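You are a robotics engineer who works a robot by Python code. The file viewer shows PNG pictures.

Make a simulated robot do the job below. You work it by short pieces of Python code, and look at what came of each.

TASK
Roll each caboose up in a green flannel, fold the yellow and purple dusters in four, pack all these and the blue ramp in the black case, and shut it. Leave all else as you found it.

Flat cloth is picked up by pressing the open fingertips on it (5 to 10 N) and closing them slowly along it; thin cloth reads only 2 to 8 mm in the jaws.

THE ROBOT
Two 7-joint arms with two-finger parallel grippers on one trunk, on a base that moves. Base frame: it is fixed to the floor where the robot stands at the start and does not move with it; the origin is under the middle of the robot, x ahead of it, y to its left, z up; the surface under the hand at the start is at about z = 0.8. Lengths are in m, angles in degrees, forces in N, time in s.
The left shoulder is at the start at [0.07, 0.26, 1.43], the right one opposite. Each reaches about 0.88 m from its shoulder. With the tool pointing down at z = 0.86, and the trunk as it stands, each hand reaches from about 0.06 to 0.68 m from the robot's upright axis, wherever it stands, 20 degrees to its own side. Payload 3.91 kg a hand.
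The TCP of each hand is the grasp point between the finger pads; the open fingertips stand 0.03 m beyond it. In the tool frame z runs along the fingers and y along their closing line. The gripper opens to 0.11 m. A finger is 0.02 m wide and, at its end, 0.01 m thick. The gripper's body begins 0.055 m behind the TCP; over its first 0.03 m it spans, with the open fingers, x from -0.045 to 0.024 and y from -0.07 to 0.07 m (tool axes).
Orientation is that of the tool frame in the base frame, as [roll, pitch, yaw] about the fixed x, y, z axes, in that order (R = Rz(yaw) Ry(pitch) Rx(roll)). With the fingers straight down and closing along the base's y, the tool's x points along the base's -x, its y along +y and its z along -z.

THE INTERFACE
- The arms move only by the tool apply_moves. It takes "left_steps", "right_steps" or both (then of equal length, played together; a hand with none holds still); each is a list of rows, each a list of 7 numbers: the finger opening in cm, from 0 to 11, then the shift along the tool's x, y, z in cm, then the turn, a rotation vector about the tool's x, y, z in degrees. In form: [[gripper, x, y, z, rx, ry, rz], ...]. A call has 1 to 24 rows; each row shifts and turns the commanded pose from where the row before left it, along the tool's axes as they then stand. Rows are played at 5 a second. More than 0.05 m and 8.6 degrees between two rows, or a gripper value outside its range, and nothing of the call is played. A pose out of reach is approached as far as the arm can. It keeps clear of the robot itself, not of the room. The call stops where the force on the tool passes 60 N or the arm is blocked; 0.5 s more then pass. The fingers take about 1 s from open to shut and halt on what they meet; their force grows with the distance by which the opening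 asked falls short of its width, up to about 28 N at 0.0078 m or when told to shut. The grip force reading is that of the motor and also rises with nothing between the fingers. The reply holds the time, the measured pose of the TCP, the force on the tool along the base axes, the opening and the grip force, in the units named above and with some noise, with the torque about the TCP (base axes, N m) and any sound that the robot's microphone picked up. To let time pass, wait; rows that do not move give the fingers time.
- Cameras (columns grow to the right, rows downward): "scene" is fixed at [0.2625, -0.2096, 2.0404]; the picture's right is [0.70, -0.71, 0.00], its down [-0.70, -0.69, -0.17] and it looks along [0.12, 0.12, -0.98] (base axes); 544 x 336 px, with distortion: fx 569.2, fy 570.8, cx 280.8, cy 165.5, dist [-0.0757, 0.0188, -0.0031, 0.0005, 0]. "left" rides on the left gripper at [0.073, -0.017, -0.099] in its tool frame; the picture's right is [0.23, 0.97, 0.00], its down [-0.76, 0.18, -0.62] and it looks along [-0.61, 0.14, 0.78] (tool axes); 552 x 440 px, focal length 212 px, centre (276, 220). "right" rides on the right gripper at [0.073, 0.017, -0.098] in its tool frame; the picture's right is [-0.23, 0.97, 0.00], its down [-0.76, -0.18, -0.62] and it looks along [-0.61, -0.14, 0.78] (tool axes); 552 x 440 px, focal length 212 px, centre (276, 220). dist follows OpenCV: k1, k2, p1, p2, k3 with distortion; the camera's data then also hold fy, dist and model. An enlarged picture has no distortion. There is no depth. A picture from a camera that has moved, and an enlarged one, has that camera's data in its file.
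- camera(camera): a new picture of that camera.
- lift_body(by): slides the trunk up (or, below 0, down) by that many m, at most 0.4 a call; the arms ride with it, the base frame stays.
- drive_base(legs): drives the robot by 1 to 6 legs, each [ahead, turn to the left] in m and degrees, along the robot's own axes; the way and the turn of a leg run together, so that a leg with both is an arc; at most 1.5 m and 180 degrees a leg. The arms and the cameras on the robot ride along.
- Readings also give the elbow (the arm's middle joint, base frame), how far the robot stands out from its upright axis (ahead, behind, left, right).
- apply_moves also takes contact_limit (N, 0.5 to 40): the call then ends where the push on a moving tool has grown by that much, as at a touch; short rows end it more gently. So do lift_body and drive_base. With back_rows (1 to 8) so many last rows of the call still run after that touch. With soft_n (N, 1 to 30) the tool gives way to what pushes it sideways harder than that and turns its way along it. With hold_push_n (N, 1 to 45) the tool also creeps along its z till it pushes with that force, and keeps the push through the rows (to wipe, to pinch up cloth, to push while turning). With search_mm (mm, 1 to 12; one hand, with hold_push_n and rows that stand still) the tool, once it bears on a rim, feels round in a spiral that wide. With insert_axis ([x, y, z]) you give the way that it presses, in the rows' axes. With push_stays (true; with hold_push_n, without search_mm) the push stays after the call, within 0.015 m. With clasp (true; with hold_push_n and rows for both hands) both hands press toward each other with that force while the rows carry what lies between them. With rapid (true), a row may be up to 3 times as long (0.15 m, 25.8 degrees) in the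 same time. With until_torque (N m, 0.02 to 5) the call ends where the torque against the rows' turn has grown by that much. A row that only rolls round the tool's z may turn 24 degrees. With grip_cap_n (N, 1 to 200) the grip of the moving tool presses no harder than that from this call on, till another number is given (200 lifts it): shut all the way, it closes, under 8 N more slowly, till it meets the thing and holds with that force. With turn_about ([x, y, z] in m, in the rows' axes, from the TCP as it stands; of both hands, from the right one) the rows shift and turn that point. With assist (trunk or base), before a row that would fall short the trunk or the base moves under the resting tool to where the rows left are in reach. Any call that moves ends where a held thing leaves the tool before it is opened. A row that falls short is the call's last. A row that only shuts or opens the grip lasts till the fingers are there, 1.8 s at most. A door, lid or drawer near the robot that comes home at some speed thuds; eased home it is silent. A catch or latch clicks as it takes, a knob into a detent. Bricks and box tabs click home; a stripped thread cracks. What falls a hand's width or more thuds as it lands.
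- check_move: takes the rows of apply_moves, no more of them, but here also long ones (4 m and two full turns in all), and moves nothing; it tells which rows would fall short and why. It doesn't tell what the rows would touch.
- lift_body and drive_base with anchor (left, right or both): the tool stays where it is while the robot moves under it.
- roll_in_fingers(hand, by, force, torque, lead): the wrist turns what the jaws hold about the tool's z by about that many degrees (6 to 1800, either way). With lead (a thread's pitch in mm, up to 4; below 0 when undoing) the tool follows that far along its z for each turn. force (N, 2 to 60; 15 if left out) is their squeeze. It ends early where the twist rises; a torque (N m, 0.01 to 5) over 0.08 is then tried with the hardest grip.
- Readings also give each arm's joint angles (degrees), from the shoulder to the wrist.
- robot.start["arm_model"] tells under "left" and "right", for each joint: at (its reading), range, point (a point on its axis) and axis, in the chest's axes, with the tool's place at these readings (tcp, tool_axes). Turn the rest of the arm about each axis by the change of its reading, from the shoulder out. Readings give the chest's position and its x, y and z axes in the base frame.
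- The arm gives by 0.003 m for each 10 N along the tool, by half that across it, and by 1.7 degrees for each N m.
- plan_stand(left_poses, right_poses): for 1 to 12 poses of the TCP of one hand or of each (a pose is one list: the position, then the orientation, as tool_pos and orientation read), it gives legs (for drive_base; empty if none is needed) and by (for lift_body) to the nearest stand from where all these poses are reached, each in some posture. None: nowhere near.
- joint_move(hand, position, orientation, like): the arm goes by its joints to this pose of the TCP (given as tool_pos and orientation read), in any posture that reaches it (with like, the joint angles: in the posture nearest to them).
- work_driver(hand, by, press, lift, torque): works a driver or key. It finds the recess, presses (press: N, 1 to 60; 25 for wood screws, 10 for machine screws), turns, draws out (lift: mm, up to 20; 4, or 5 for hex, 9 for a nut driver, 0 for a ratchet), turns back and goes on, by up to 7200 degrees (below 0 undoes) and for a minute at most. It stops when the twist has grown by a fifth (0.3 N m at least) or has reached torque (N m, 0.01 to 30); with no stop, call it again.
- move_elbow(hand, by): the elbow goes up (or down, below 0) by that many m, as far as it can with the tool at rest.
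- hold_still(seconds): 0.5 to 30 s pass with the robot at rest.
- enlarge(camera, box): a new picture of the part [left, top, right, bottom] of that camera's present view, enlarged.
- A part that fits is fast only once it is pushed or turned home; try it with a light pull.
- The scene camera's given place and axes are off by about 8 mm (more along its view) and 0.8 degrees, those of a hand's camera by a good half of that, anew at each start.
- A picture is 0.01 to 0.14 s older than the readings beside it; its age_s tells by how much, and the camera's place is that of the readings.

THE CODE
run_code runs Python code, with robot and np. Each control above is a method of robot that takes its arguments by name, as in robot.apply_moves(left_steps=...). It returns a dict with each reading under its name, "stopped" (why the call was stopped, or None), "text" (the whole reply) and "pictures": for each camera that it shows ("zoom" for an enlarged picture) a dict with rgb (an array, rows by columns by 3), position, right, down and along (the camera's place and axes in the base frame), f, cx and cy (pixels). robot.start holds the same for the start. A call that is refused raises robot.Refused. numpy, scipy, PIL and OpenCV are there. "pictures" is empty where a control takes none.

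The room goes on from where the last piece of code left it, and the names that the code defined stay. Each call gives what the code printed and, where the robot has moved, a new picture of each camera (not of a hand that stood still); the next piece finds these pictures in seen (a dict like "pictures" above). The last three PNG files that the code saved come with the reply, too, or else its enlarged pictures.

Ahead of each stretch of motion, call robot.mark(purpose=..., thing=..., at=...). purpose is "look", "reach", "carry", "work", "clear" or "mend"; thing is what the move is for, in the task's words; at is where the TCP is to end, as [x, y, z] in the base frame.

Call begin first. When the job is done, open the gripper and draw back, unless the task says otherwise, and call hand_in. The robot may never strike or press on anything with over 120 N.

Request:
begin()

```text
The code runs in /workdir/runs/start0.
clock: 0.0
left_tool_pos: [0.575, 0.0318, 1.0642]
left_orientation: [-179.9, 0.0, 179.9]
left_contact_force: [0.0, 0.0, 0.0]
left_moment: [0.0, 0.0, 0.0]
left_width: 0.1099
left_gripper_force: 0.0
left_joint angles: [36.5, -13.6, -23.6, 76.0, 9.1, -114.8, 18.4]
left_elbow: [0.31, 0.159, 1.154]
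right_tool_pos: [0.2241, -0.2238, 0.9348]
right_orientation: [-180.0, -0.1, -180.0]
right_contact_force: [0.0, 0.0, 0.0]
right_moment: [0.0, 0.0, 0.0]
right_width: 0.1099
right_gripper_force: 0.1
right_joint angles: [-27.5, 5.2, -10.7, 131.7, -1.6, -103.9, 13.4]
right_elbow: [-0.077, -0.289, 1.081]
trunk travel left (down, up): [-0.94, 0.0]
robot x, y, heading: [-0.0022, 0.0004, 0.1]
stands out: [0.62, 0.28, 0.33, 0.35]
chest position: [0.0001, -0.0001, 1.4299]
chest axes: [[1.0, 0.0, -0.0001], [0.0, 1.0, 0.0001], [0.0001, -0.0001, 1.0]]
at 0 s; pictures: scene, right, left
```

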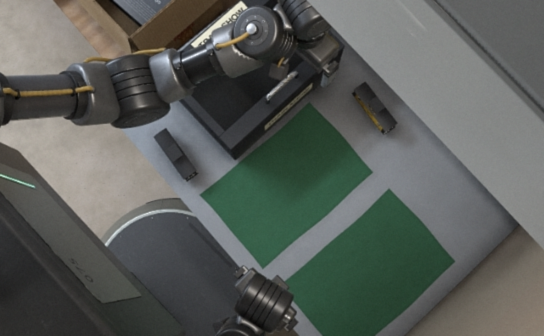

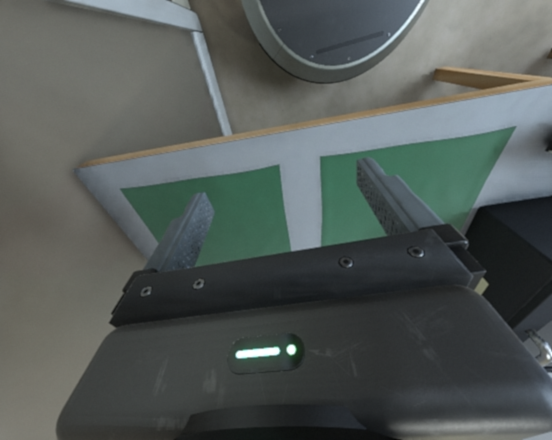

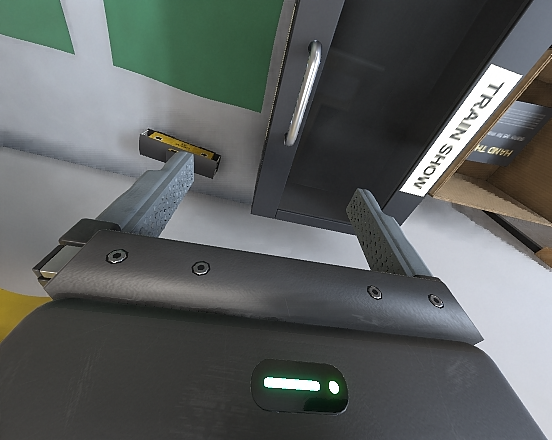

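```python
from PIL import Image
import json
print(robot.start.keys())
for k,v in robot.start['pictures'].items():
    print(k,{a:(b if a!='rgb' else b.shape) for a,b in v.items()})
print(robot.start['arm_model'])
def save(p,name,s=1):
    im=Image.fromarray(p['rgb'] if isinstance(p,dict) else p)
    if s!=1: im=im.resize((int(im.width*s),int(im.height*s)),Image.LANCZOS)
    im.save(name)
r=robot.camera(camera='scene'); save(r['pictures']['scene'],'a.png',2.5)
r=robot.camera(camera='left'); save(r['pictures']['left'],'b.png',2)
r=robot.camera(camera='right'); save(r['pictures']['right'],'c.png',2)
```

```text
dict_keys(['stopped', 'text', 'clock', 'left_tool_pos', 'left_orientation', 'left_contact_force', 'left_moment', 'left_width', 'left_gripper_force', 'left_joint angles', 'left_elbow', 'right_tool_pos', 'right_orientation', 'right_contact_force', 'right_moment', 'right_width', 'right_gripper_force', 'right_joint angles', 'right_elbow', 'trunk travel left (down, up)', 'robot x, y, heading', 'stands out', 'chest position', 'chest axes', 'pictures', 'arm_model'])
scene {'position': array([ 0.2625, -0.2096,  2.0404]), 'right': array([ 0.7006, -0.7136,  0.    ]), 'down': array([-0.7026, -0.6899, -0.1743]), 'along': array([ 0.1244,  0.1221, -0.9847]), 'f': 569.2, 'cx': 280.8, 'cy': 165.5, 'fy': 570.8, 'dist': array([-0.0757,  0.0188, -0.0031,  0.0005,  0.    ]), 'model': 'radial', 'age_s': 0.116, 'rgb': (336, 544, 3)}
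right {'position': array([ 0.1521, -0.2061,  1.0328]), 'right': array([2.279e-01, 9.737e-01, 2.000e-04]), 'down': array([ 0.7623, -0.1785,  0.6221]), 'along': array([ 0.6058, -0.1416, -0.7829]), 'f': 212.5, 'cx': 276.0, 'cy': 220.0, 'age_s': 0.117, 'rgb': (440, 552, 3)}
left {'position': array([0.5016, 0.0157, 1.162 ]), 'right': array([-2.254e-01,  9.743e-01, -6.000e-04]), 'down': array([0.7622, 0.1767, 0.6228]), 'along': array([ 0.6069,  0.14  , -0.7824]), 'f': 212.5, 'cx': 276.0, 'cy': 220.0, 'age_s': 0.109, 'rgb': (440, 552, 3)}
{'left': {'at': [36.54, -13.58, -23.58, 76.05, 9.15, -114.78, 18.37], 'range': [[-66.0, 170.0], [-23.0, 147.0], [-147.0, 147.0], [2.0, 144.0], [-84.0, 84.0], [-115.0, 115.0], [-172.0, 172.0]], 'point': [[0.0699, 0.1879, 0.0001], [0.0699, 0.2603, 0.0001], [0.1356, 0.2336, -0.0886], [0.31, 0.1594, -0.2762], [0.508, 0.0545, -0.2081], [0.5747, 0.0323, -0.1755], [0.5747, 0.0322, -0.2305]], 'axis': [[0.0, -1.0, 0.0001], [0.8033, 0.0001, 0.5955], [-0.5789, 0.2348, 0.7809], [-0.4495, -0.8909, -0.0653], [-0.3977, 0.1342, 0.9076], [-0.3166, -0.9486, 0.0015], [-0.0002, 0.0016, 1.0]], 'slides': [False, False, False, False, False, False, False], 'tcp': [0.5748, 0.032, -0.3655], 'tool_axes': [[-1.0, 0.0015, -0.0002], [0.0015, 1.0, -0.0016], [0.0002, -0.0016, -1.0]]}, 'right': {'at': [-27.45, 5.21, -10.69, 131.72, -1.6, -103.88, 13.44], 'range': [[-66.0, 170.0], [-23.0, 147.0], [-147.0, 147.0], [2.0, 144.0], [-84.0, 84.0], [-115.0, 115.0], [-172.0, 172.0]], 'point': [[0.0699, -0.1877, 0.0001], [0.0699, -0.26, 0.0001], [0.0177, -0.2703, -0.1002], [-0.077, -0.2887, -0.3488], [0.1508, -0.241, -0.3235], [0.224, -0.2235, -0.305], [0.224, -0.2235, -0.36]], 'axis': [[0.0, -1.0, 0.0001], [-0.8874, 0.0, 0.4609], [-0.459, -0.0908, -0.8838], [0.2057, -0.9786, -0.0062],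 [0.2326, 0.0551, -0.971], [0.2321, -0.9727, 0.0004], [-0.0007, -0.0006, -1.0]], 'slides': [False, False, False, False, False, False, False], 'tcp': [0.2239, -0.2236, -0.495], 'tool_axes': [[-1.0, 0.0004, 0.0007], [0.0004, 1.0, -0.0006], [-0.0007, -0.0006, -1.0]]}}
at 0 s; pictures: a.png, b.png, c.png
```

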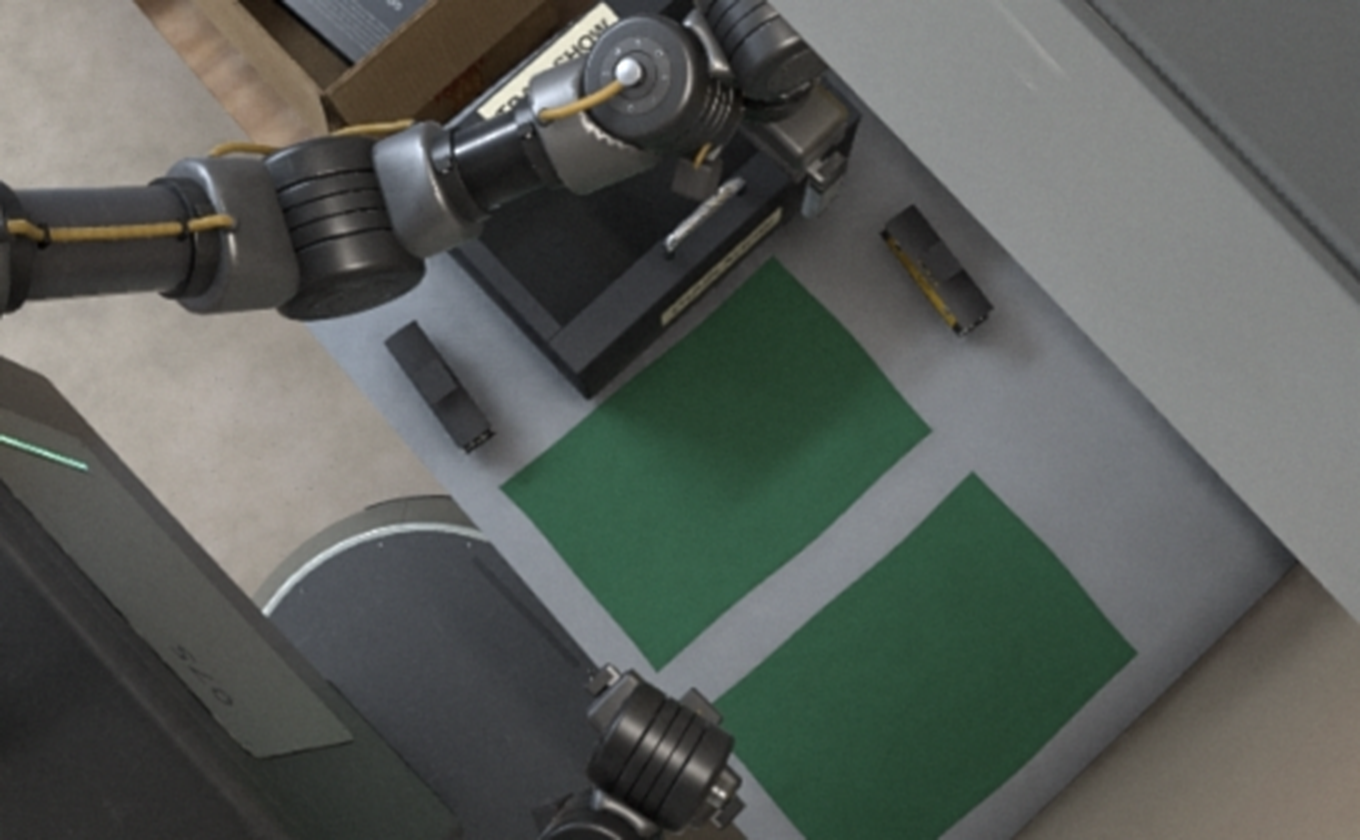

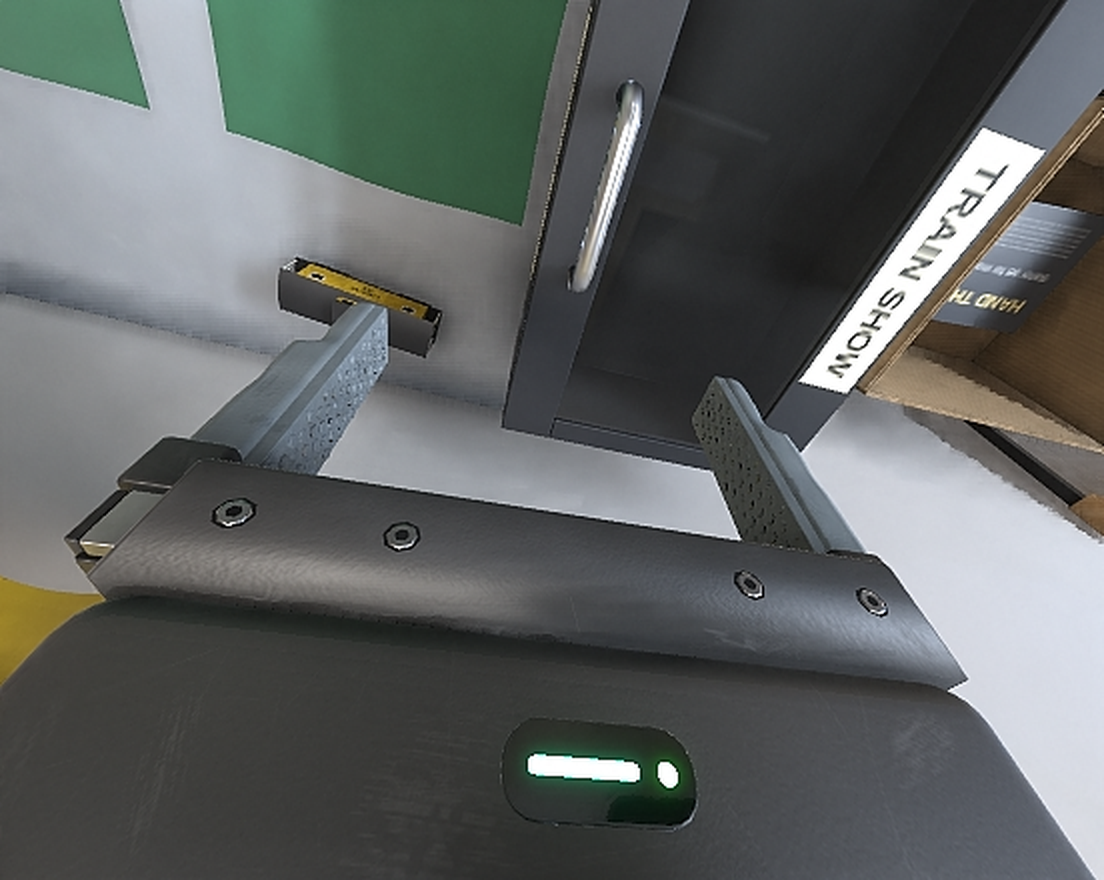

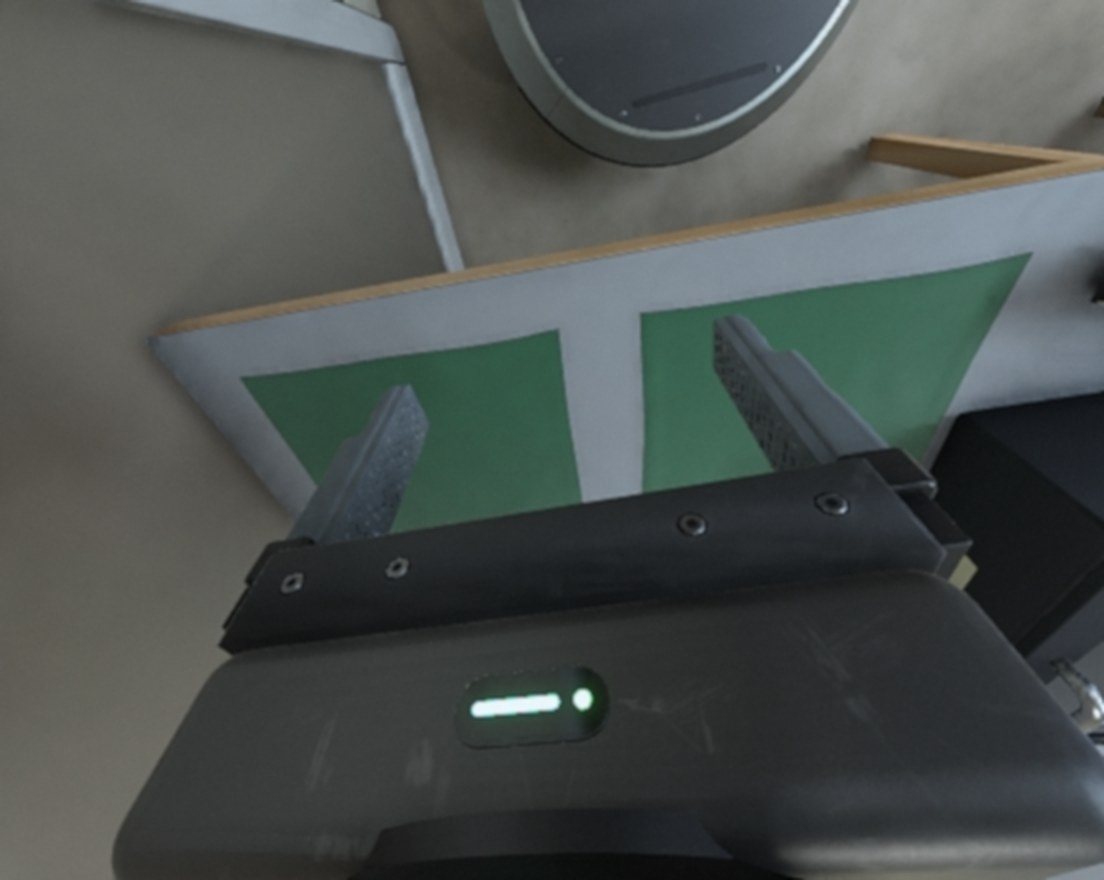

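```python
import cv2
from scipy.spatial.transform import Rotation as Rot
np.set_printoptions(precision=4,suppress=True)
def ray(p,u,v):
    if 'dist' in p and p.get('dist') is not None and np.any(p['dist']):
        K=np.array([[p['f'],0,p['cx']],[0,p.get('fy',p['f']),p['cy']],[0,0,1]])
        x,y=cv2.undistortPoints(np.array([[[u,v]]],float),K,np.array(p['dist']))[0,0]
    else:
        x=(u-p['cx'])/p['f']; y=(v-p['cy'])/p.get('fy',p['f'])
    d=x*np.array(p['right'])+y*np.array(p['down'])+np.array(p['along'])
    return np.array(p['position']),d/np.linalg.norm(d)
def onz(p,u,v,z=0.8):
    o,d=ray(p,u,v); return o+d*(z-o[2])/d[2]
def proj(p,P):
    P=np.array(P,float)-np.array(p['position'])
    x,y,z=P@p['right'],P@p['down'],P@p['along']
    x/=z;y/=z
    if 'dist' in p and p.get('dist') is not None and np.any(p['dist']):
        k1,k2,p1,p2,k3=p['dist']; r2=x*x+y*y
        f=1+k1*r2+k2*r2*r2+k3*r2**3
        x,y=x*f+2*p1*x*y+p2*(r2+2*x*x), y*f+p1*(r2+2*y*y)+2*p2*x*y
    return np.array([p['cx']+p['f']*x,p['cy']+p.get('fy',p['f'])*y])
def tri(*obs):
    A=np.zeros((3,3));b=np.zeros(3);rs=[]
    for p,u,v in obs:
        o,d=ray(p,u,v);M=np.eye(3)-np.outer(d,d);A+=M;b+=M@o;rs.append((o,M))
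    X=np.linalg.solve(A,b)
    return X,[round(float(np.linalg.norm(M@(X-o))),4) for o,M in rs]
S0=robot.start['pictures']['scene'];L0=robot.start['pictures']['left'];R0=robot.start['pictures']['right']
for n,(u,v) in dict(f1a=(201,195),f1b=(309,103),f1c=(372,172),f1d=(263,268),f2b=(389,189),f2c=(455,261),tabR=(517,226),tabrear=(330,28),tabfront=(130,134),cab1=(176,155),cab2=(375,108),caseb=(235,159)).items():
    print(n,onz(S0,u,v))
for n,(u,v) in dict(f1b=(261,112),f1c=(113,65),f2b=(75,53),rear=(0,146),rear2=(250,203)).items():
    print('L',n,onz(L0,u,v))
for n,(u,v) in dict(f1a=(516,127),f1d=(320,156),f2a=(279,165),f2d=(121,188),tc=(76,170)).items():
    print('R',n,onz(R0,u,v))
print(tri((S0,309,103),(L0,261,112)),tri((S0,372,172),(L0,113,65)),tri((S0,201,195),(R0,516,127)),tri((S0,263,268),(R0,320,156)))
z=robot.enlarge(camera='scene',box=[150,0,360,170]); save(z['pictures']['zoom'],'a.png',1.5); print(z['text'])
z=robot.enlarge(camera='left',box=[230,0,552,260]); save(z['pictures']['zoom'],'b.png',1.5)
z=robot.enlarge(camera='scene',box=[0,0,220,136]); save(z['pictures']['zoom'],'c.png',1.5)
```

```text
f1a [0.2494 0.0233 0.8   ]
f1b [ 0.5657 -0.0011  0.8   ]
f1c [ 0.5501 -0.2101  0.8   ]
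f1d [ 0.2328 -0.1851  0.8   ]
f2b [ 0.5487 -0.2627  0.8   ]
f2c [ 0.5339 -0.4729  0.8   ]
tabR [ 0.6867 -0.5219  0.8   ]
tabrear [0.7294 0.0889 0.8   ]
tabfront [0.2327 0.2361 0.8   ]
cab1 [0.2725 0.1272 0.8   ]
cab2 [ 0.6619 -0.1155  0.8   ]
caseb [0.3584 0.0269 0.8   ]
L f1b [0.5792 0.0096 0.8   ]
L f1c [ 0.5671 -0.1999  0.8   ]
L f2b [ 0.5646 -0.2464  0.8   ]
L rear [ 0.7315 -0.4146  0.8   ]
L rear2 [0.7511 0.0186 0.8   ]
R f1a [0.269  0.0226 0.8   ]
R f1d [ 0.2537 -0.1788  0.8   ]
R f2a [ 0.2536 -0.2262  0.8   ]
R f2d [ 0.2383 -0.4252  0.8   ]
R tc [ 0.2052 -0.4606  0.8   ]
(array([0.5877, 0.0094, 0.7334]), [0.0056, 0.0056]) (array([ 0.563 , -0.2107,  0.779 ]), [0.0079, 0.0079]) (array([0.2565, 0.0164, 0.8118]), [0.0084, 0.0084]) (array([ 0.2337, -0.1851,  0.8461]), [0.0009, 0.0009])
1.95 times; it has an f, cx and cy of its own
at 0 s; pictures: a.png, b.png, c.png
```

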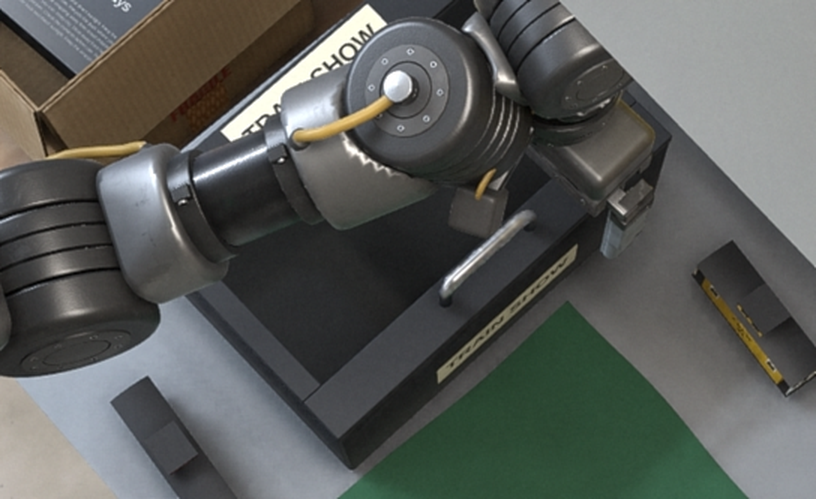

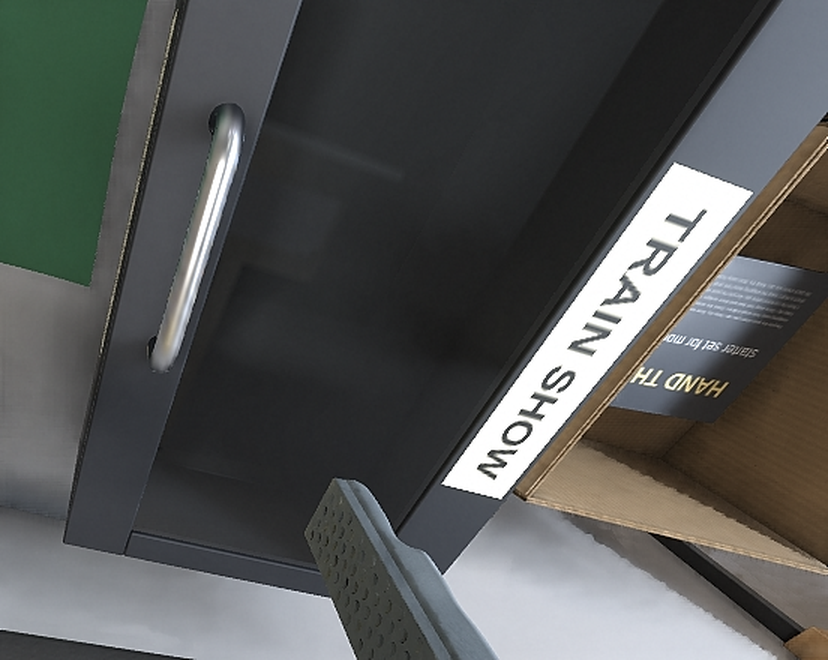

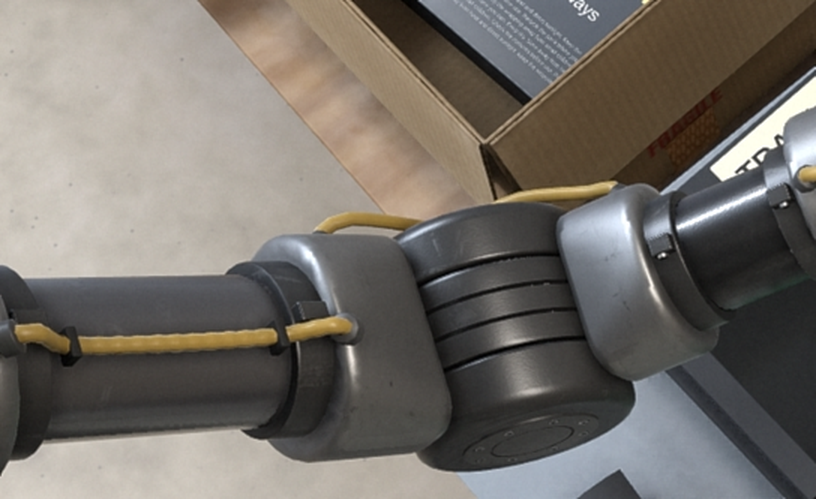

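```python
z=robot.enlarge(camera='left',box=[0,200,180,380]); save(z['pictures']['zoom'],'a.png',1.5)
z=robot.enlarge(camera='left',box=[400,130,552,340]); save(z['pictures']['zoom'],'b.png',1.5)
z=robot.enlarge(camera='right',box=[370,0,552,200]); save(z['pictures']['zoom'],'c.png',1.5)
```

```text
at 0 s; pictures: a.png, b.png, c.png
```

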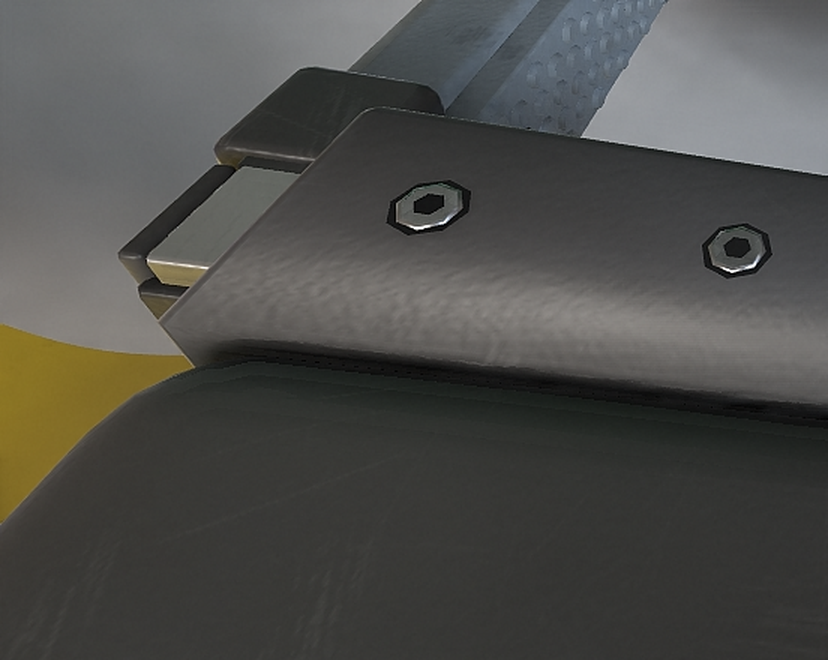

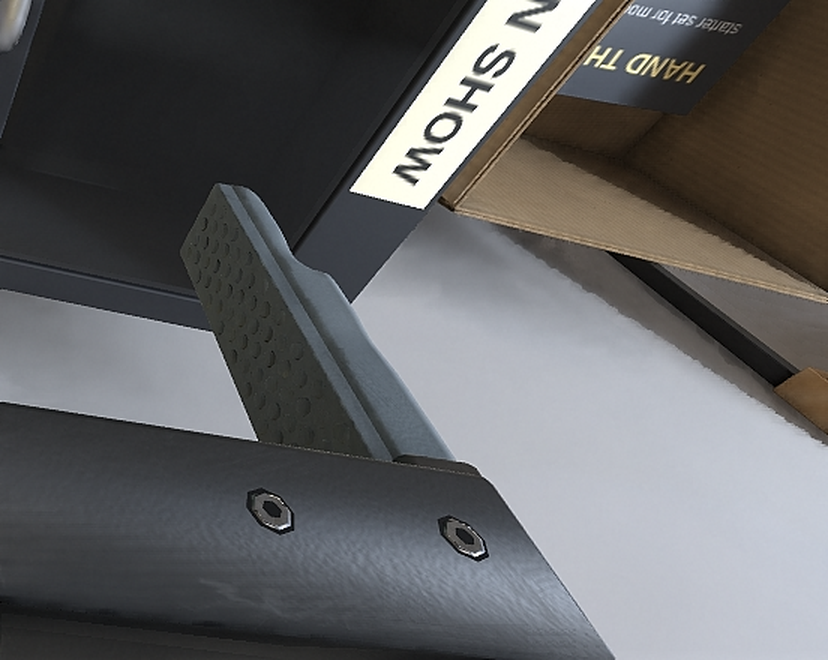

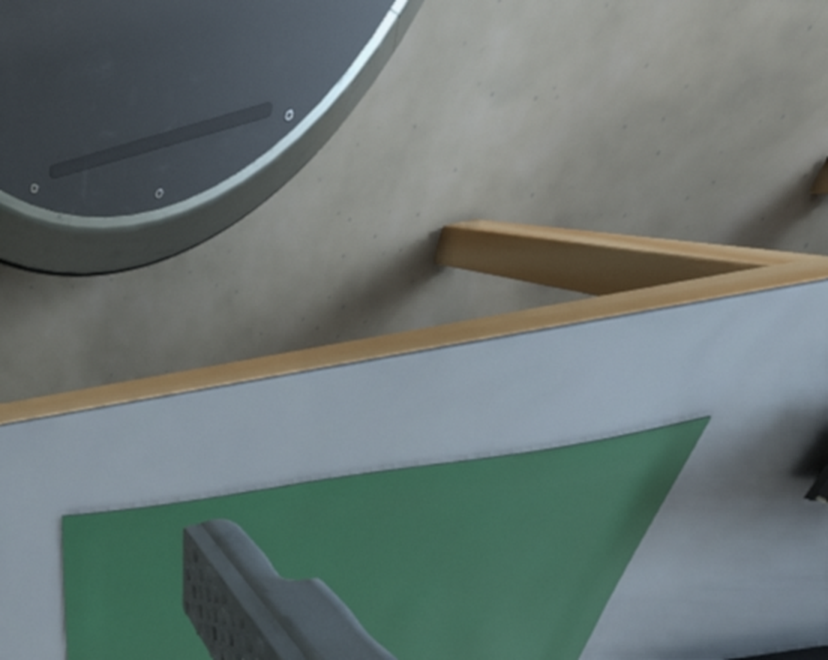

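```python
z=robot.enlarge(camera='scene',box=[130,115,222,195]); Zc1=z['pictures']['zoom']; save(Zc1,'a.png',1.5)
z=robot.enlarge(camera='scene',box=[330,70,422,150]); Zc2=z['pictures']['zoom'];save(Zc2,'b.png',1.5)
z=robot.enlarge(camera='left',box=[125,110,240,200]); Zc2L=z['pictures']['zoom'];save(Zc2L,'c.png',1.5)
print(Zc1['rgb'].shape,Zc2['rgb'].shape,Zc2L['rgb'].shape)
```

```text
(333, 544, 3) (333, 544, 3) (440, 552, 3)
at 0 s; pictures: a.png, b.png, c.png
```

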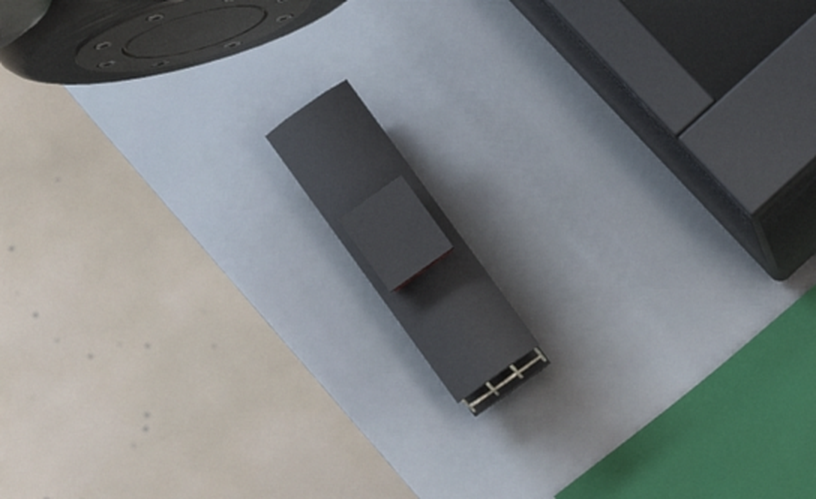

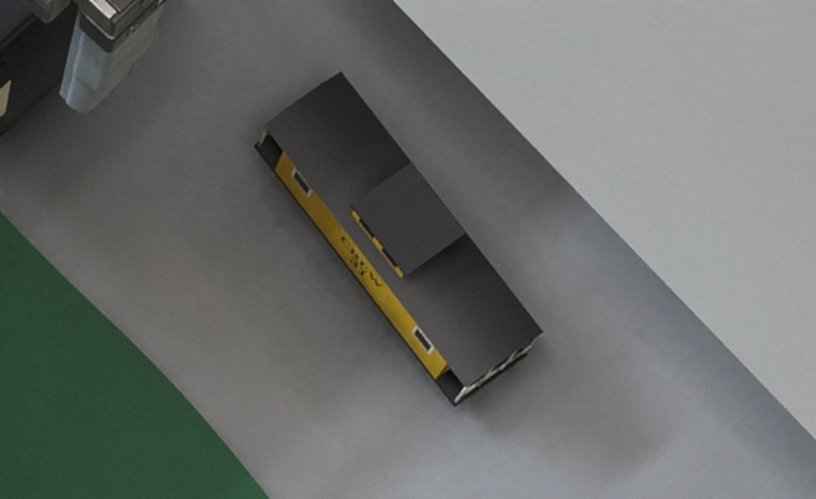

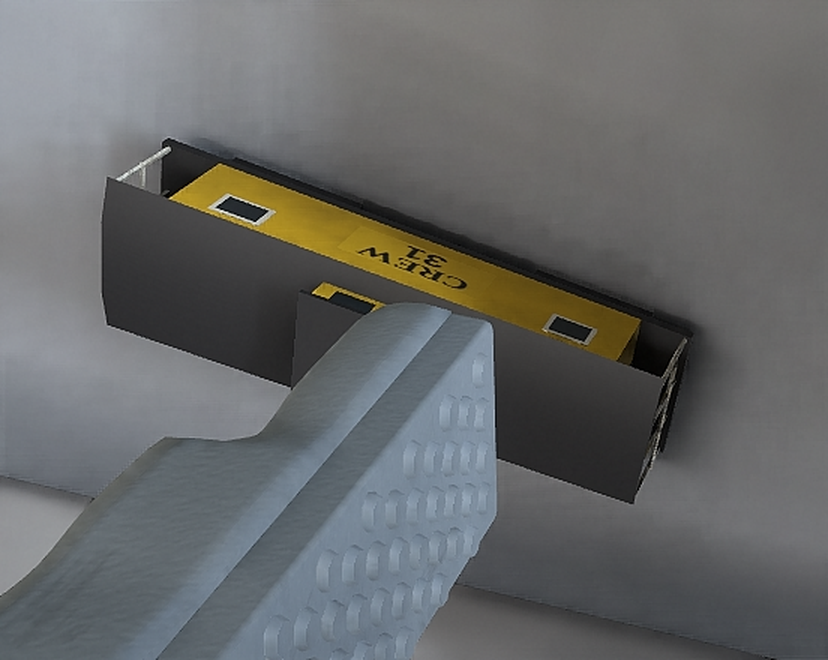

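```python
from scipy.spatial.transform import Slerp
ST={}
def upd(r):
    for k,v in r.items():
        if k not in('pictures','text'): ST[k]=v
    return r
upd(robot.start)
def Rm(rpy): return Rot.from_euler('xyz',rpy,degrees=True).as_matrix()
def rpy(R): return Rot.from_matrix(R).as_euler('xyz',degrees=True)
def pose(h): return np.array(ST[h+'_tool_pos'],float),Rm(ST[h+'_orientation'])
def Rz(a): return Rot.from_euler('z',a,degrees=True).as_matrix()
def Ry(a): return Rot.from_euler('y',a,degrees=True).as_matrix()
def Rx(a): return Rot.from_euler('x',a,degrees=True).as_matrix()
RD=np.diag([-1.,1,-1])
def ori(yaw=0,tilt=0,roll=0):
    # fingers down; tilt>0 swings the fingers toward the yaw direction
    return Rz(yaw)@Ry(-tilt)@Rx(roll)@RD
GR={'left':11.0,'right':11.0}
def dense(p0,R0,g0,wps,rnd=0.03):
    # wps: list of (p,R,g); returns finely sampled path with rounded corners
    P=[np.array(p0,float)];Rs=[R0];G=[g0]
    for w in wps:
        P.append(np.array(w[0],float) if w[0] is not None else P[-1]);Rs.append(w[1] if w[1] is not None else Rs[-1]);G.append(w[2] if len(w)>2 and w[2] is not None else G[-1])
    return P,Rs,G
def sample(p0,R0,g0,wps,step=0.04,ang=7.5,n=None,ease=True,rnd=0.03):
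    P,Rs,G=dense(p0,R0,g0,wps)
    c=[0]
    for i in range(1,len(P)):
        a=np.degrees(np.linalg.norm(Rot.from_matrix(Rs[i-1].T@Rs[i]).as_rotvec()))
        c.append(c[-1]+max(np.linalg.norm(P[i]-P[i-1])/step,a/ang,1e-3))
    c=np.array(c);T=c[-1]
    if n is None: n=max(1,int(np.ceil(T+(1.0 if ease and T>2 else 0)-1e-6)))
    w=np.ones(n)
    if ease and n>3: w[0]=0.55;w[-1]=0.45
    s=np.clip(np.cumsum(w)/w.sum()*T,0,T)
    sl=Slerp(c,Rot.from_matrix(np.array(Rs)));P=np.array(P)
    def pos(t):
        p=np.array([np.interp(t,c,P[:,k]) for k in range(3)])
        for i in range(1,len(P)-1):
            l0=np.linalg.norm(P[i]-P[i-1]);l1=np.linalg.norm(P[i+1]-P[i])
            if l0<1e-6 or l1<1e-6 or rnd<=0: continue
            ta=c[i]-(c[i]-c[i-1])*min(0.5,rnd/l0);tb=c[i]+(c[i+1]-c[i])*min(0.5,rnd/l1)
            if ta<t<tb:
                A=np.array([np.interp(ta,c,P[:,k]) for k in range(3)]);B=np.array([np.interp(tb,c,P[:,k]) for k in range(3)])
                u=(t-ta)/(tb-ta);p=(1-u)**2*A+2*u*(1-u)*P[i]+u*u*B
        return p
    return [(pos(t),sl(t).as_matrix(),float(np.interp(t,c,G))) for t in s]
def torows(p0,R0,path):
    rows=[];p,R=p0,R0
    for q,Q,g in path:
        d=R.T@(q-p)*100;rv=np.degrees(Rot.from_matrix(R.T@Q).as_rotvec())
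        rows.append([float(np.clip(g,0,11))]+[float(x) for x in d]+[float(x) for x in rv]);p,R=q,Q
    return rows
def plan(h,wps,**k):
    p,R=pose(h);return torows(p,R,sample(p,R,GR[h],wps,**k))
def plan2(wl,wr,**k):
    n=max(len(plan('left',wl,**k)),len(plan('right',wr,**k)))
    return plan('left',wl,n=n,**k),plan('right',wr,n=n,**k)
def show(r=None):
    if r is not None and r.get('stopped'): print('STOPPED:',r['stopped'])
    for h in('left','right'):
        print(h,ST[h+'_tool_pos'],ST[h+'_orientation'],'F',ST[h+'_contact_force'],'w',ST[h+'_width'],'gf',ST[h+'_gripper_force'],'el',ST[h+'_elbow'],'q',ST[h+'_joint angles'])
    print('t',ST['clock'],'base',ST['robot x, y, heading'],'chest',ST['chest position'],'out',ST['stands out'])
def play(L=None,R=None,**kw):
    n=len(L if L is not None else R);r=None
    nch=int(np.ceil(n/24));sz=int(np.ceil(n/nch))
    for i in range(0,n,sz):
        a={}
        if L is not None:a['left_steps']=L[i:i+sz]
        if R is not None:a['right_steps']=R[i:i+sz]
        r=upd(robot.apply_moves(**a,**kw))
        if L is not None:GR['left']=a['left_steps'][-1][0]
        if R is not None:GR['right']=a['right_steps'][-1][0]
        if r.get('stopped'):break
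    return r
def go(h,wps,step=0.04,ang=7.5,n=None,ease=True,rnd=0.03,**kw):
    rows=plan(h,wps,step=step,ang=ang,n=n,ease=ease,rnd=rnd)
    return play(L=rows,**kw) if h=='left' else play(R=rows,**kw)
def chk(h,wps,**k):
    rows=plan(h,wps,**k)
    if len(rows)>24: rows=plan(h,wps,**{**k,'n':24})
    r=robot.check_move(**{h+'_steps':rows});print(len(rows),r['text']);return r
r=chk('left',[([0.42,0.10,1.10],ori(0,70))])
print(r.keys())
# case corners
print(tri((S0,273,76.5),(L0,315,41)),tri((S0,268,100),(L0,315,43)),tri((S0,297,75),(L0,288,143)))
```

```text
11 left hand would fall short: row 11 (row 11: joint 6 at its end (1 is at the shoulder); short by 0.009 m and 3.0 degrees; another posture of the arm reaches the last pose; with assist the robot looks for a place from which the rows are in reach)
dict_keys(['stopped', 'text', 'left hand would fall short', 'pictures'])
(array([0.4941, 0.0327, 1.0576]), [0.0037, 0.0037]) (array([0.4876, 0.0503, 0.8913]), [0.0011, 0.0011]) (array([0.5721, 0.0439, 0.9124]), [0.0088, 0.0088])
at 0 s; pictures: scene
```

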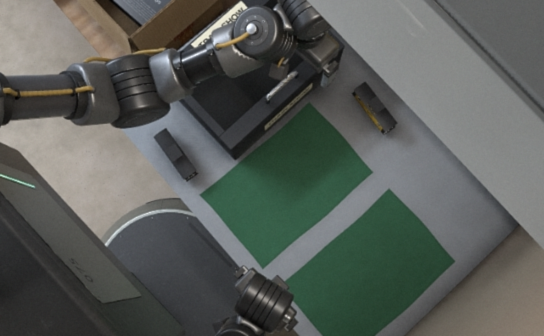

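```python
AM=robot.start['arm_model']
from scipy.optimize import least_squares
def fk(h,q,allp=False):
    m=AM[h];T=np.eye(4);pts=[]
    for i in range(7):
        a=np.array(m['axis'][i]);a=a/np.linalg.norm(a);c=np.array(m['point'][i])
        pts.append((T@np.r_[c,1])[:3])
        R=Rot.from_rotvec(a*np.radians(q[i]-m['at'][i])).as_matrix()
        M=np.eye(4);M[:3,:3]=R;M[:3,3]=c-R@c;T=T@M
    p=(T@np.r_[m['tcp'],1])[:3];R=T[:3,:3]@np.array(m['tool_axes']).T
    return (p,R,np.array(pts)) if allp else (p,R)
def chest(): return np.array(ST['chest position']),np.array(ST['chest axes']).T
def ik(h,p,R,q0=None,ch=None,w=0.002):
    c,C=ch if ch is not None else chest()
    pl=C.T@(np.array(p)-c);Rl=C.T@R
    q0=np.array(ST[h+'_joint angles'] if q0 is None else q0,float);rg=np.array(AM[h]['range'])
    def f(q):
        a,B=fk(h,q);return np.r_[(a-pl)*100,Rot.from_matrix(Rl.T@B).as_rotvec()*30,(q-q0)*w]
    s=least_squares(f,np.clip(q0,rg[:,0]+.01,rg[:,1]-.01),bounds=(rg[:,0],rg[:,1]))
    a,B,pts=fk(h,s.x,True)
    return s.x,np.linalg.norm(a-pl),np.degrees(np.linalg.norm(Rot.from_matrix(Rl.T@B).as_rotvec())),(C@pts.T).T+c
rows=plan('left',[([0.42,0.10,1.10],ori(0,70))]);print(np.array(rows))
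p,R=pose('left');q=None
for a,B,g in sample(p,R,11,[([0.42,0.10,1.10],ori(0,70))]):
    q,e,ea,pts=ik('left',a,B,q);print(q.round(0),round(e,4),round(ea,1),pts[3].round(2))
chk('left',[([0.50,0.14,1.10],ori(0,70))]);chk('left',[([0.45,0.20,1.10],ori(0,70))]);chk('left',[([0.45,0.20,1.05],ori(0,60))])
```

```text
[[11.      0.8532  0.3733 -0.1976 -0.0082 -3.85   -0.0014]
 [11.      1.5236  0.6788 -0.4624 -0.0148 -7.     -0.0026]
 [11.      1.4558  0.679  -0.6445 -0.0148 -7.     -0.0026]
 [11.      1.3664  0.6792 -0.8169 -0.0148 -7.     -0.0026]
 [11.      1.2566  0.6795 -0.9772 -0.0148 -7.     -0.0026]
 [11.      1.1282  0.6798 -1.1229 -0.0148 -7.     -0.0026]
 [11.      0.9829  0.6802 -1.2518 -0.0148 -7.     -0.0026]
 [11.      0.823   0.6806 -1.3621 -0.0148 -7.     -0.0026]
 [11.      0.6508  0.681  -1.4521 -0.0148 -7.     -0.0026]
 [11.      0.469   0.6814 -1.5204 -0.0148 -7.     -0.0026]
 [11.      0.1261  0.3068 -0.7047 -0.0067 -3.15   -0.0012]]
[  34.  -12.  -26.   82.    9. -114.   20.] 0.0 0.0 [0.3  0.17 1.14]
[  30.   -8.  -31.   92.    9. -112.   23.] 0.0 0.0 [0.28 0.19 1.12]
[  27.   -3.  -36.  100.    8. -110.   28.] 0.0 0.0 [0.26 0.22 1.11]
[  26.    2.  -42.  108.    8. -107.   35.] 0.0 0.0 [0.25 0.25 1.1 ]
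[  26.    9.  -50.  114.    6. -103.   45.] 0.0 0.0 [0.25 0.3  1.1 ]
[  30.   16.  -60.  119.    2. -101.   60.] 0.0 0.0 [0.27 0.34 1.12]
[  38.   22.  -73.  123.   -7. -100.   81.] 0.0 0.0 [0.3  0.38 1.15]
[  47.   25.  -86.  126.  -19. -102.  105.] 0.0 0.0 [0.33 0.39 1.19]
[  53.   23.  -96.  128.  -30. -108.  124.] 0.0 0.0 [0.36 0.38 1.21]
[  74.   13. -131.  129.   -6. -115.  136.] 0.0016 0.3 [0.42 0.32 1.31]
[  79.    8. -141.  129.   -0. -115.  140.] 0.011 2.1 [0.44 0.29 1.34]
11 every row is in reach
11 every row is in reach
10 every row is in reach
at 0 s; pictures: scene
```

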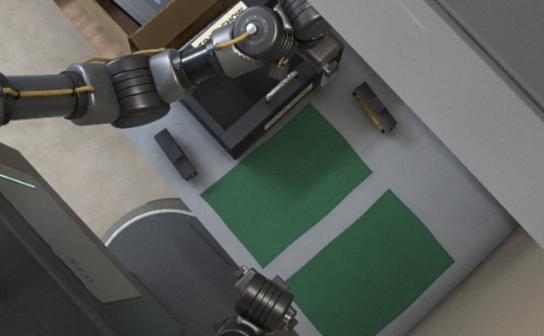

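```python
w=[([0.40,-0.21,1.0],ori(8,80))]
chk('right',w)
robot.mark(purpose='look',thing='dusters, blue ramp and the overhang above the table',at=[0.40,-0.21,1.0])
r=go('right',w);show(r)
R1=robot.camera(camera='right')['pictures']['right'];save(R1,'a.png',2)
```

```text
12 right hand would fall short: row 4, 5, 6, 7, 8, 9, 10, 11 (row 4: the arm can't take that pose from this posture; short by 0.005 m and 2.0 degrees; another posture of the arm reaches the last pose; with assist the robot looks for a place from which the rows are in reach)
left [0.5738, 0.0329, 1.0648] [-179.8, 0.1, 179.9] F [0.5, 0.0, 0.0] w 0.1099 gf 0.0 el [0.31, 0.159, 1.154] q [36.5, -13.6, -23.6, 76.0, 9.1, -114.7, 18.4]
right [0.2748, -0.2184, 0.9551] [178.9, 23.6, -178.2] F [-0.2, -0.2, -0.3] w 0.1099 gf 0.1 el [-0.031, -0.404, 1.094] q [-21.5, 23.6, -16.3, 134.5, -45.0, -81.7, 71.4]
t 1.5 base [-0.0023, 0.0004, 0.1] chest [-0.0014, 0.0016, 1.4301] out [0.62, 0.28, 0.33, 0.48]
at 1 s; pictures: scene, right, a.png
```

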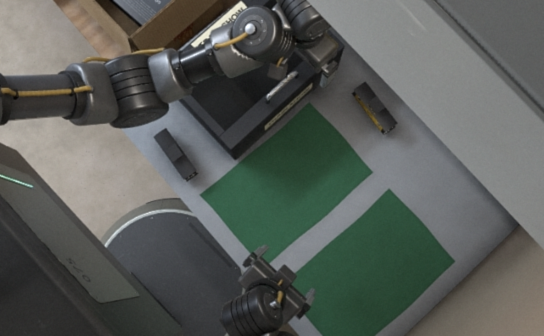

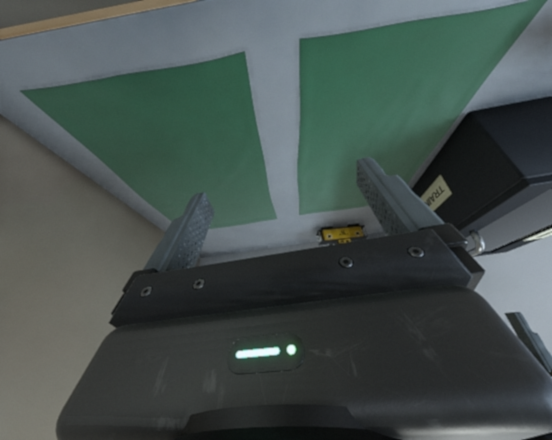

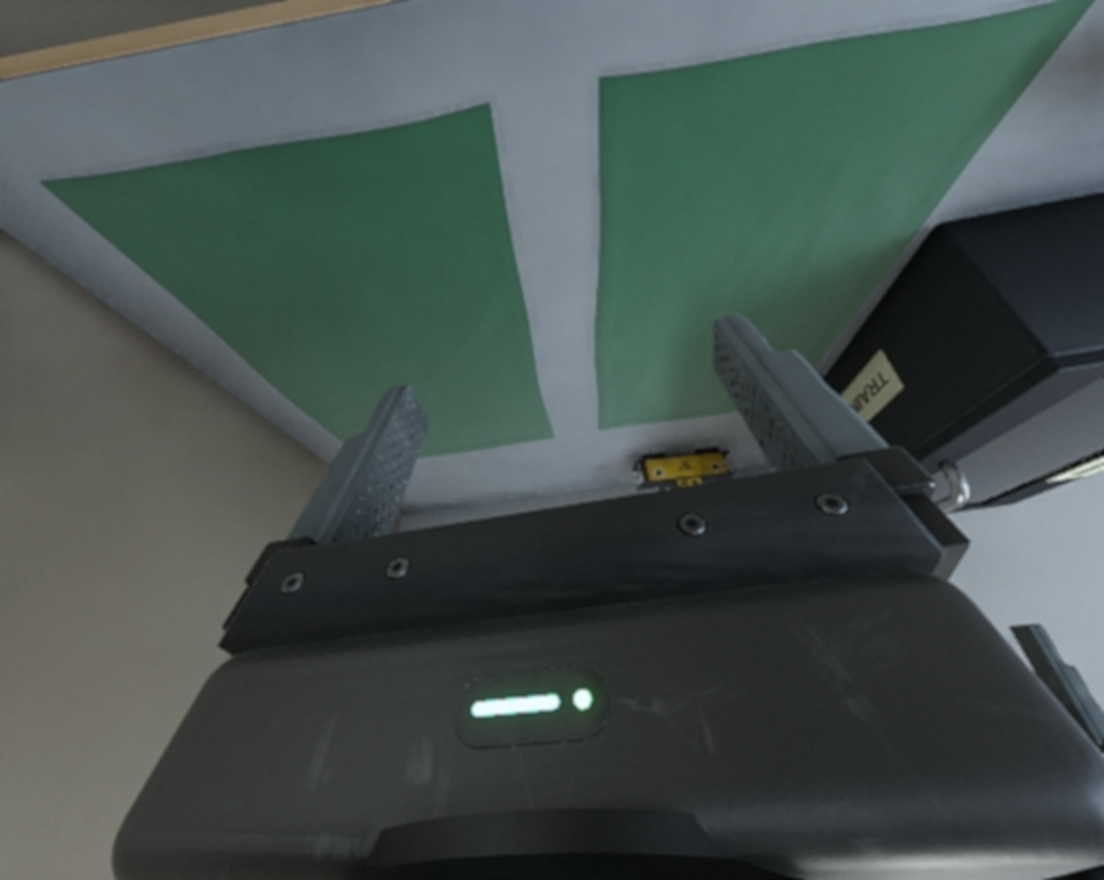

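```python
print(r['text'])
for u,v,z in [(199,32,0.0),(228,135,0.0),(192,32,0.07),(222,135,0.07),(76,170,0.8),(150,262,0.8)]: print(onz(R0,u,v,z))
for u,v in [(0,115),(165,230)]: print(onz(R1,u,v,0.8))
for w in ([([0.49,-0.19,1.03],ori(5,80))],[([0.52,-0.19,1.03],ori(0,80))],[([0.38,-0.2,0.98],ori(0,35)),([0.50,-0.19,1.03],ori(0,80))]):
    chk('right',w)
z=robot.enlarge(camera='right',box=[280,140,552,330]); save(z['pictures']['zoom'],'a.png',1.5)
```

```text
clock: 1.5
left_tool_pos: [0.5738, 0.0329, 1.0648]
left_orientation: [-179.8, 0.1, 179.9]
left_contact_force: [0.5, 0.0, 0.0]
left_moment: [0.01, 0.09, -0.02]
left_width: 0.1099
left_gripper_force: 0.0
left_joint angles: [36.5, -13.6, -23.6, 76.0, 9.1, -114.7, 18.4]
left_elbow: [0.31, 0.159, 1.154]
right_tool_pos: [0.2748, -0.2184, 0.9551]
right_orientation: [178.9, 23.6, -178.2]
right_contact_force: [-0.2, -0.2, -0.3]
right_moment: [0.04, -0.04, 0.0]
right_width: 0.1099
right_gripper_force: 0.1
right_joint angles: [-21.5, 23.6, -16.3, 134.5, -45.0, -81.7, 71.4]
right_elbow: [-0.031, -0.404, 1.094]
right hand out of reach, approached as far as the arm can: row 4 (row 4: the arm can't take that pose from this posture; short by 0.005 m and 2.0 degrees)
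right joints allow a turn about the tool's z of: [110.0, -250.0]
the right forearm leant on something, up to 20 N
trunk travel left (down, up): [-0.94, 0.0]
robot x, y, heading: [-0.0023, 0.0004, 0.1]
stands out: [0.62, 0.28, 0.33, 0.48]
chest position: [-0.0014, 0.0016, 1.4301]
chest axes: [[1.0, -0.0002, 0.001], [0.0002, 1.0, -0.0012], [-0.001, 0.0012, 1.0]]
[ 0.035  -0.4668  0.    ]
[ 0.4017 -0.4965  0.    ]
[ 0.0375 -0.4722  0.07  ]
[ 0.3788 -0.5025  0.07  ]
[ 0.2052 -0.4606  0.8   ]
[ 0.3712 -0.4721  0.8   ]
[ 0.2571 -0.4704  0.8   ]
[ 0.523  -0.4778  0.8   ]
9 right hand would fall short: row 5, 6, 7, 8 (row 5: joint 3, 7 at its end (1 is at the shoulder); short by 0.01 m and 3.0 degrees; another posture of the arm reaches the last pose; with assist the robot looks for a place from which the rows are in reach)
9 right hand would fall short: row 7, 8 (row 7: joint 3, 7 at its end (1 is at the shoulder); short by 0.032 m and 7.0 degrees; another posture of the arm reaches the last pose; with assist the robot looks for a place from which the rows are in reach)
10 right hand would fall short: row 6, 9 (row 6: joint 5, 7 at its end (1 is at the shoulder); short by 0.016 m and 6.0 degrees; another posture of the arm reaches the last pose; with assist the robot looks for a place from which the rows are in reach)
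at 1 s; pictures: scene, a.png
```

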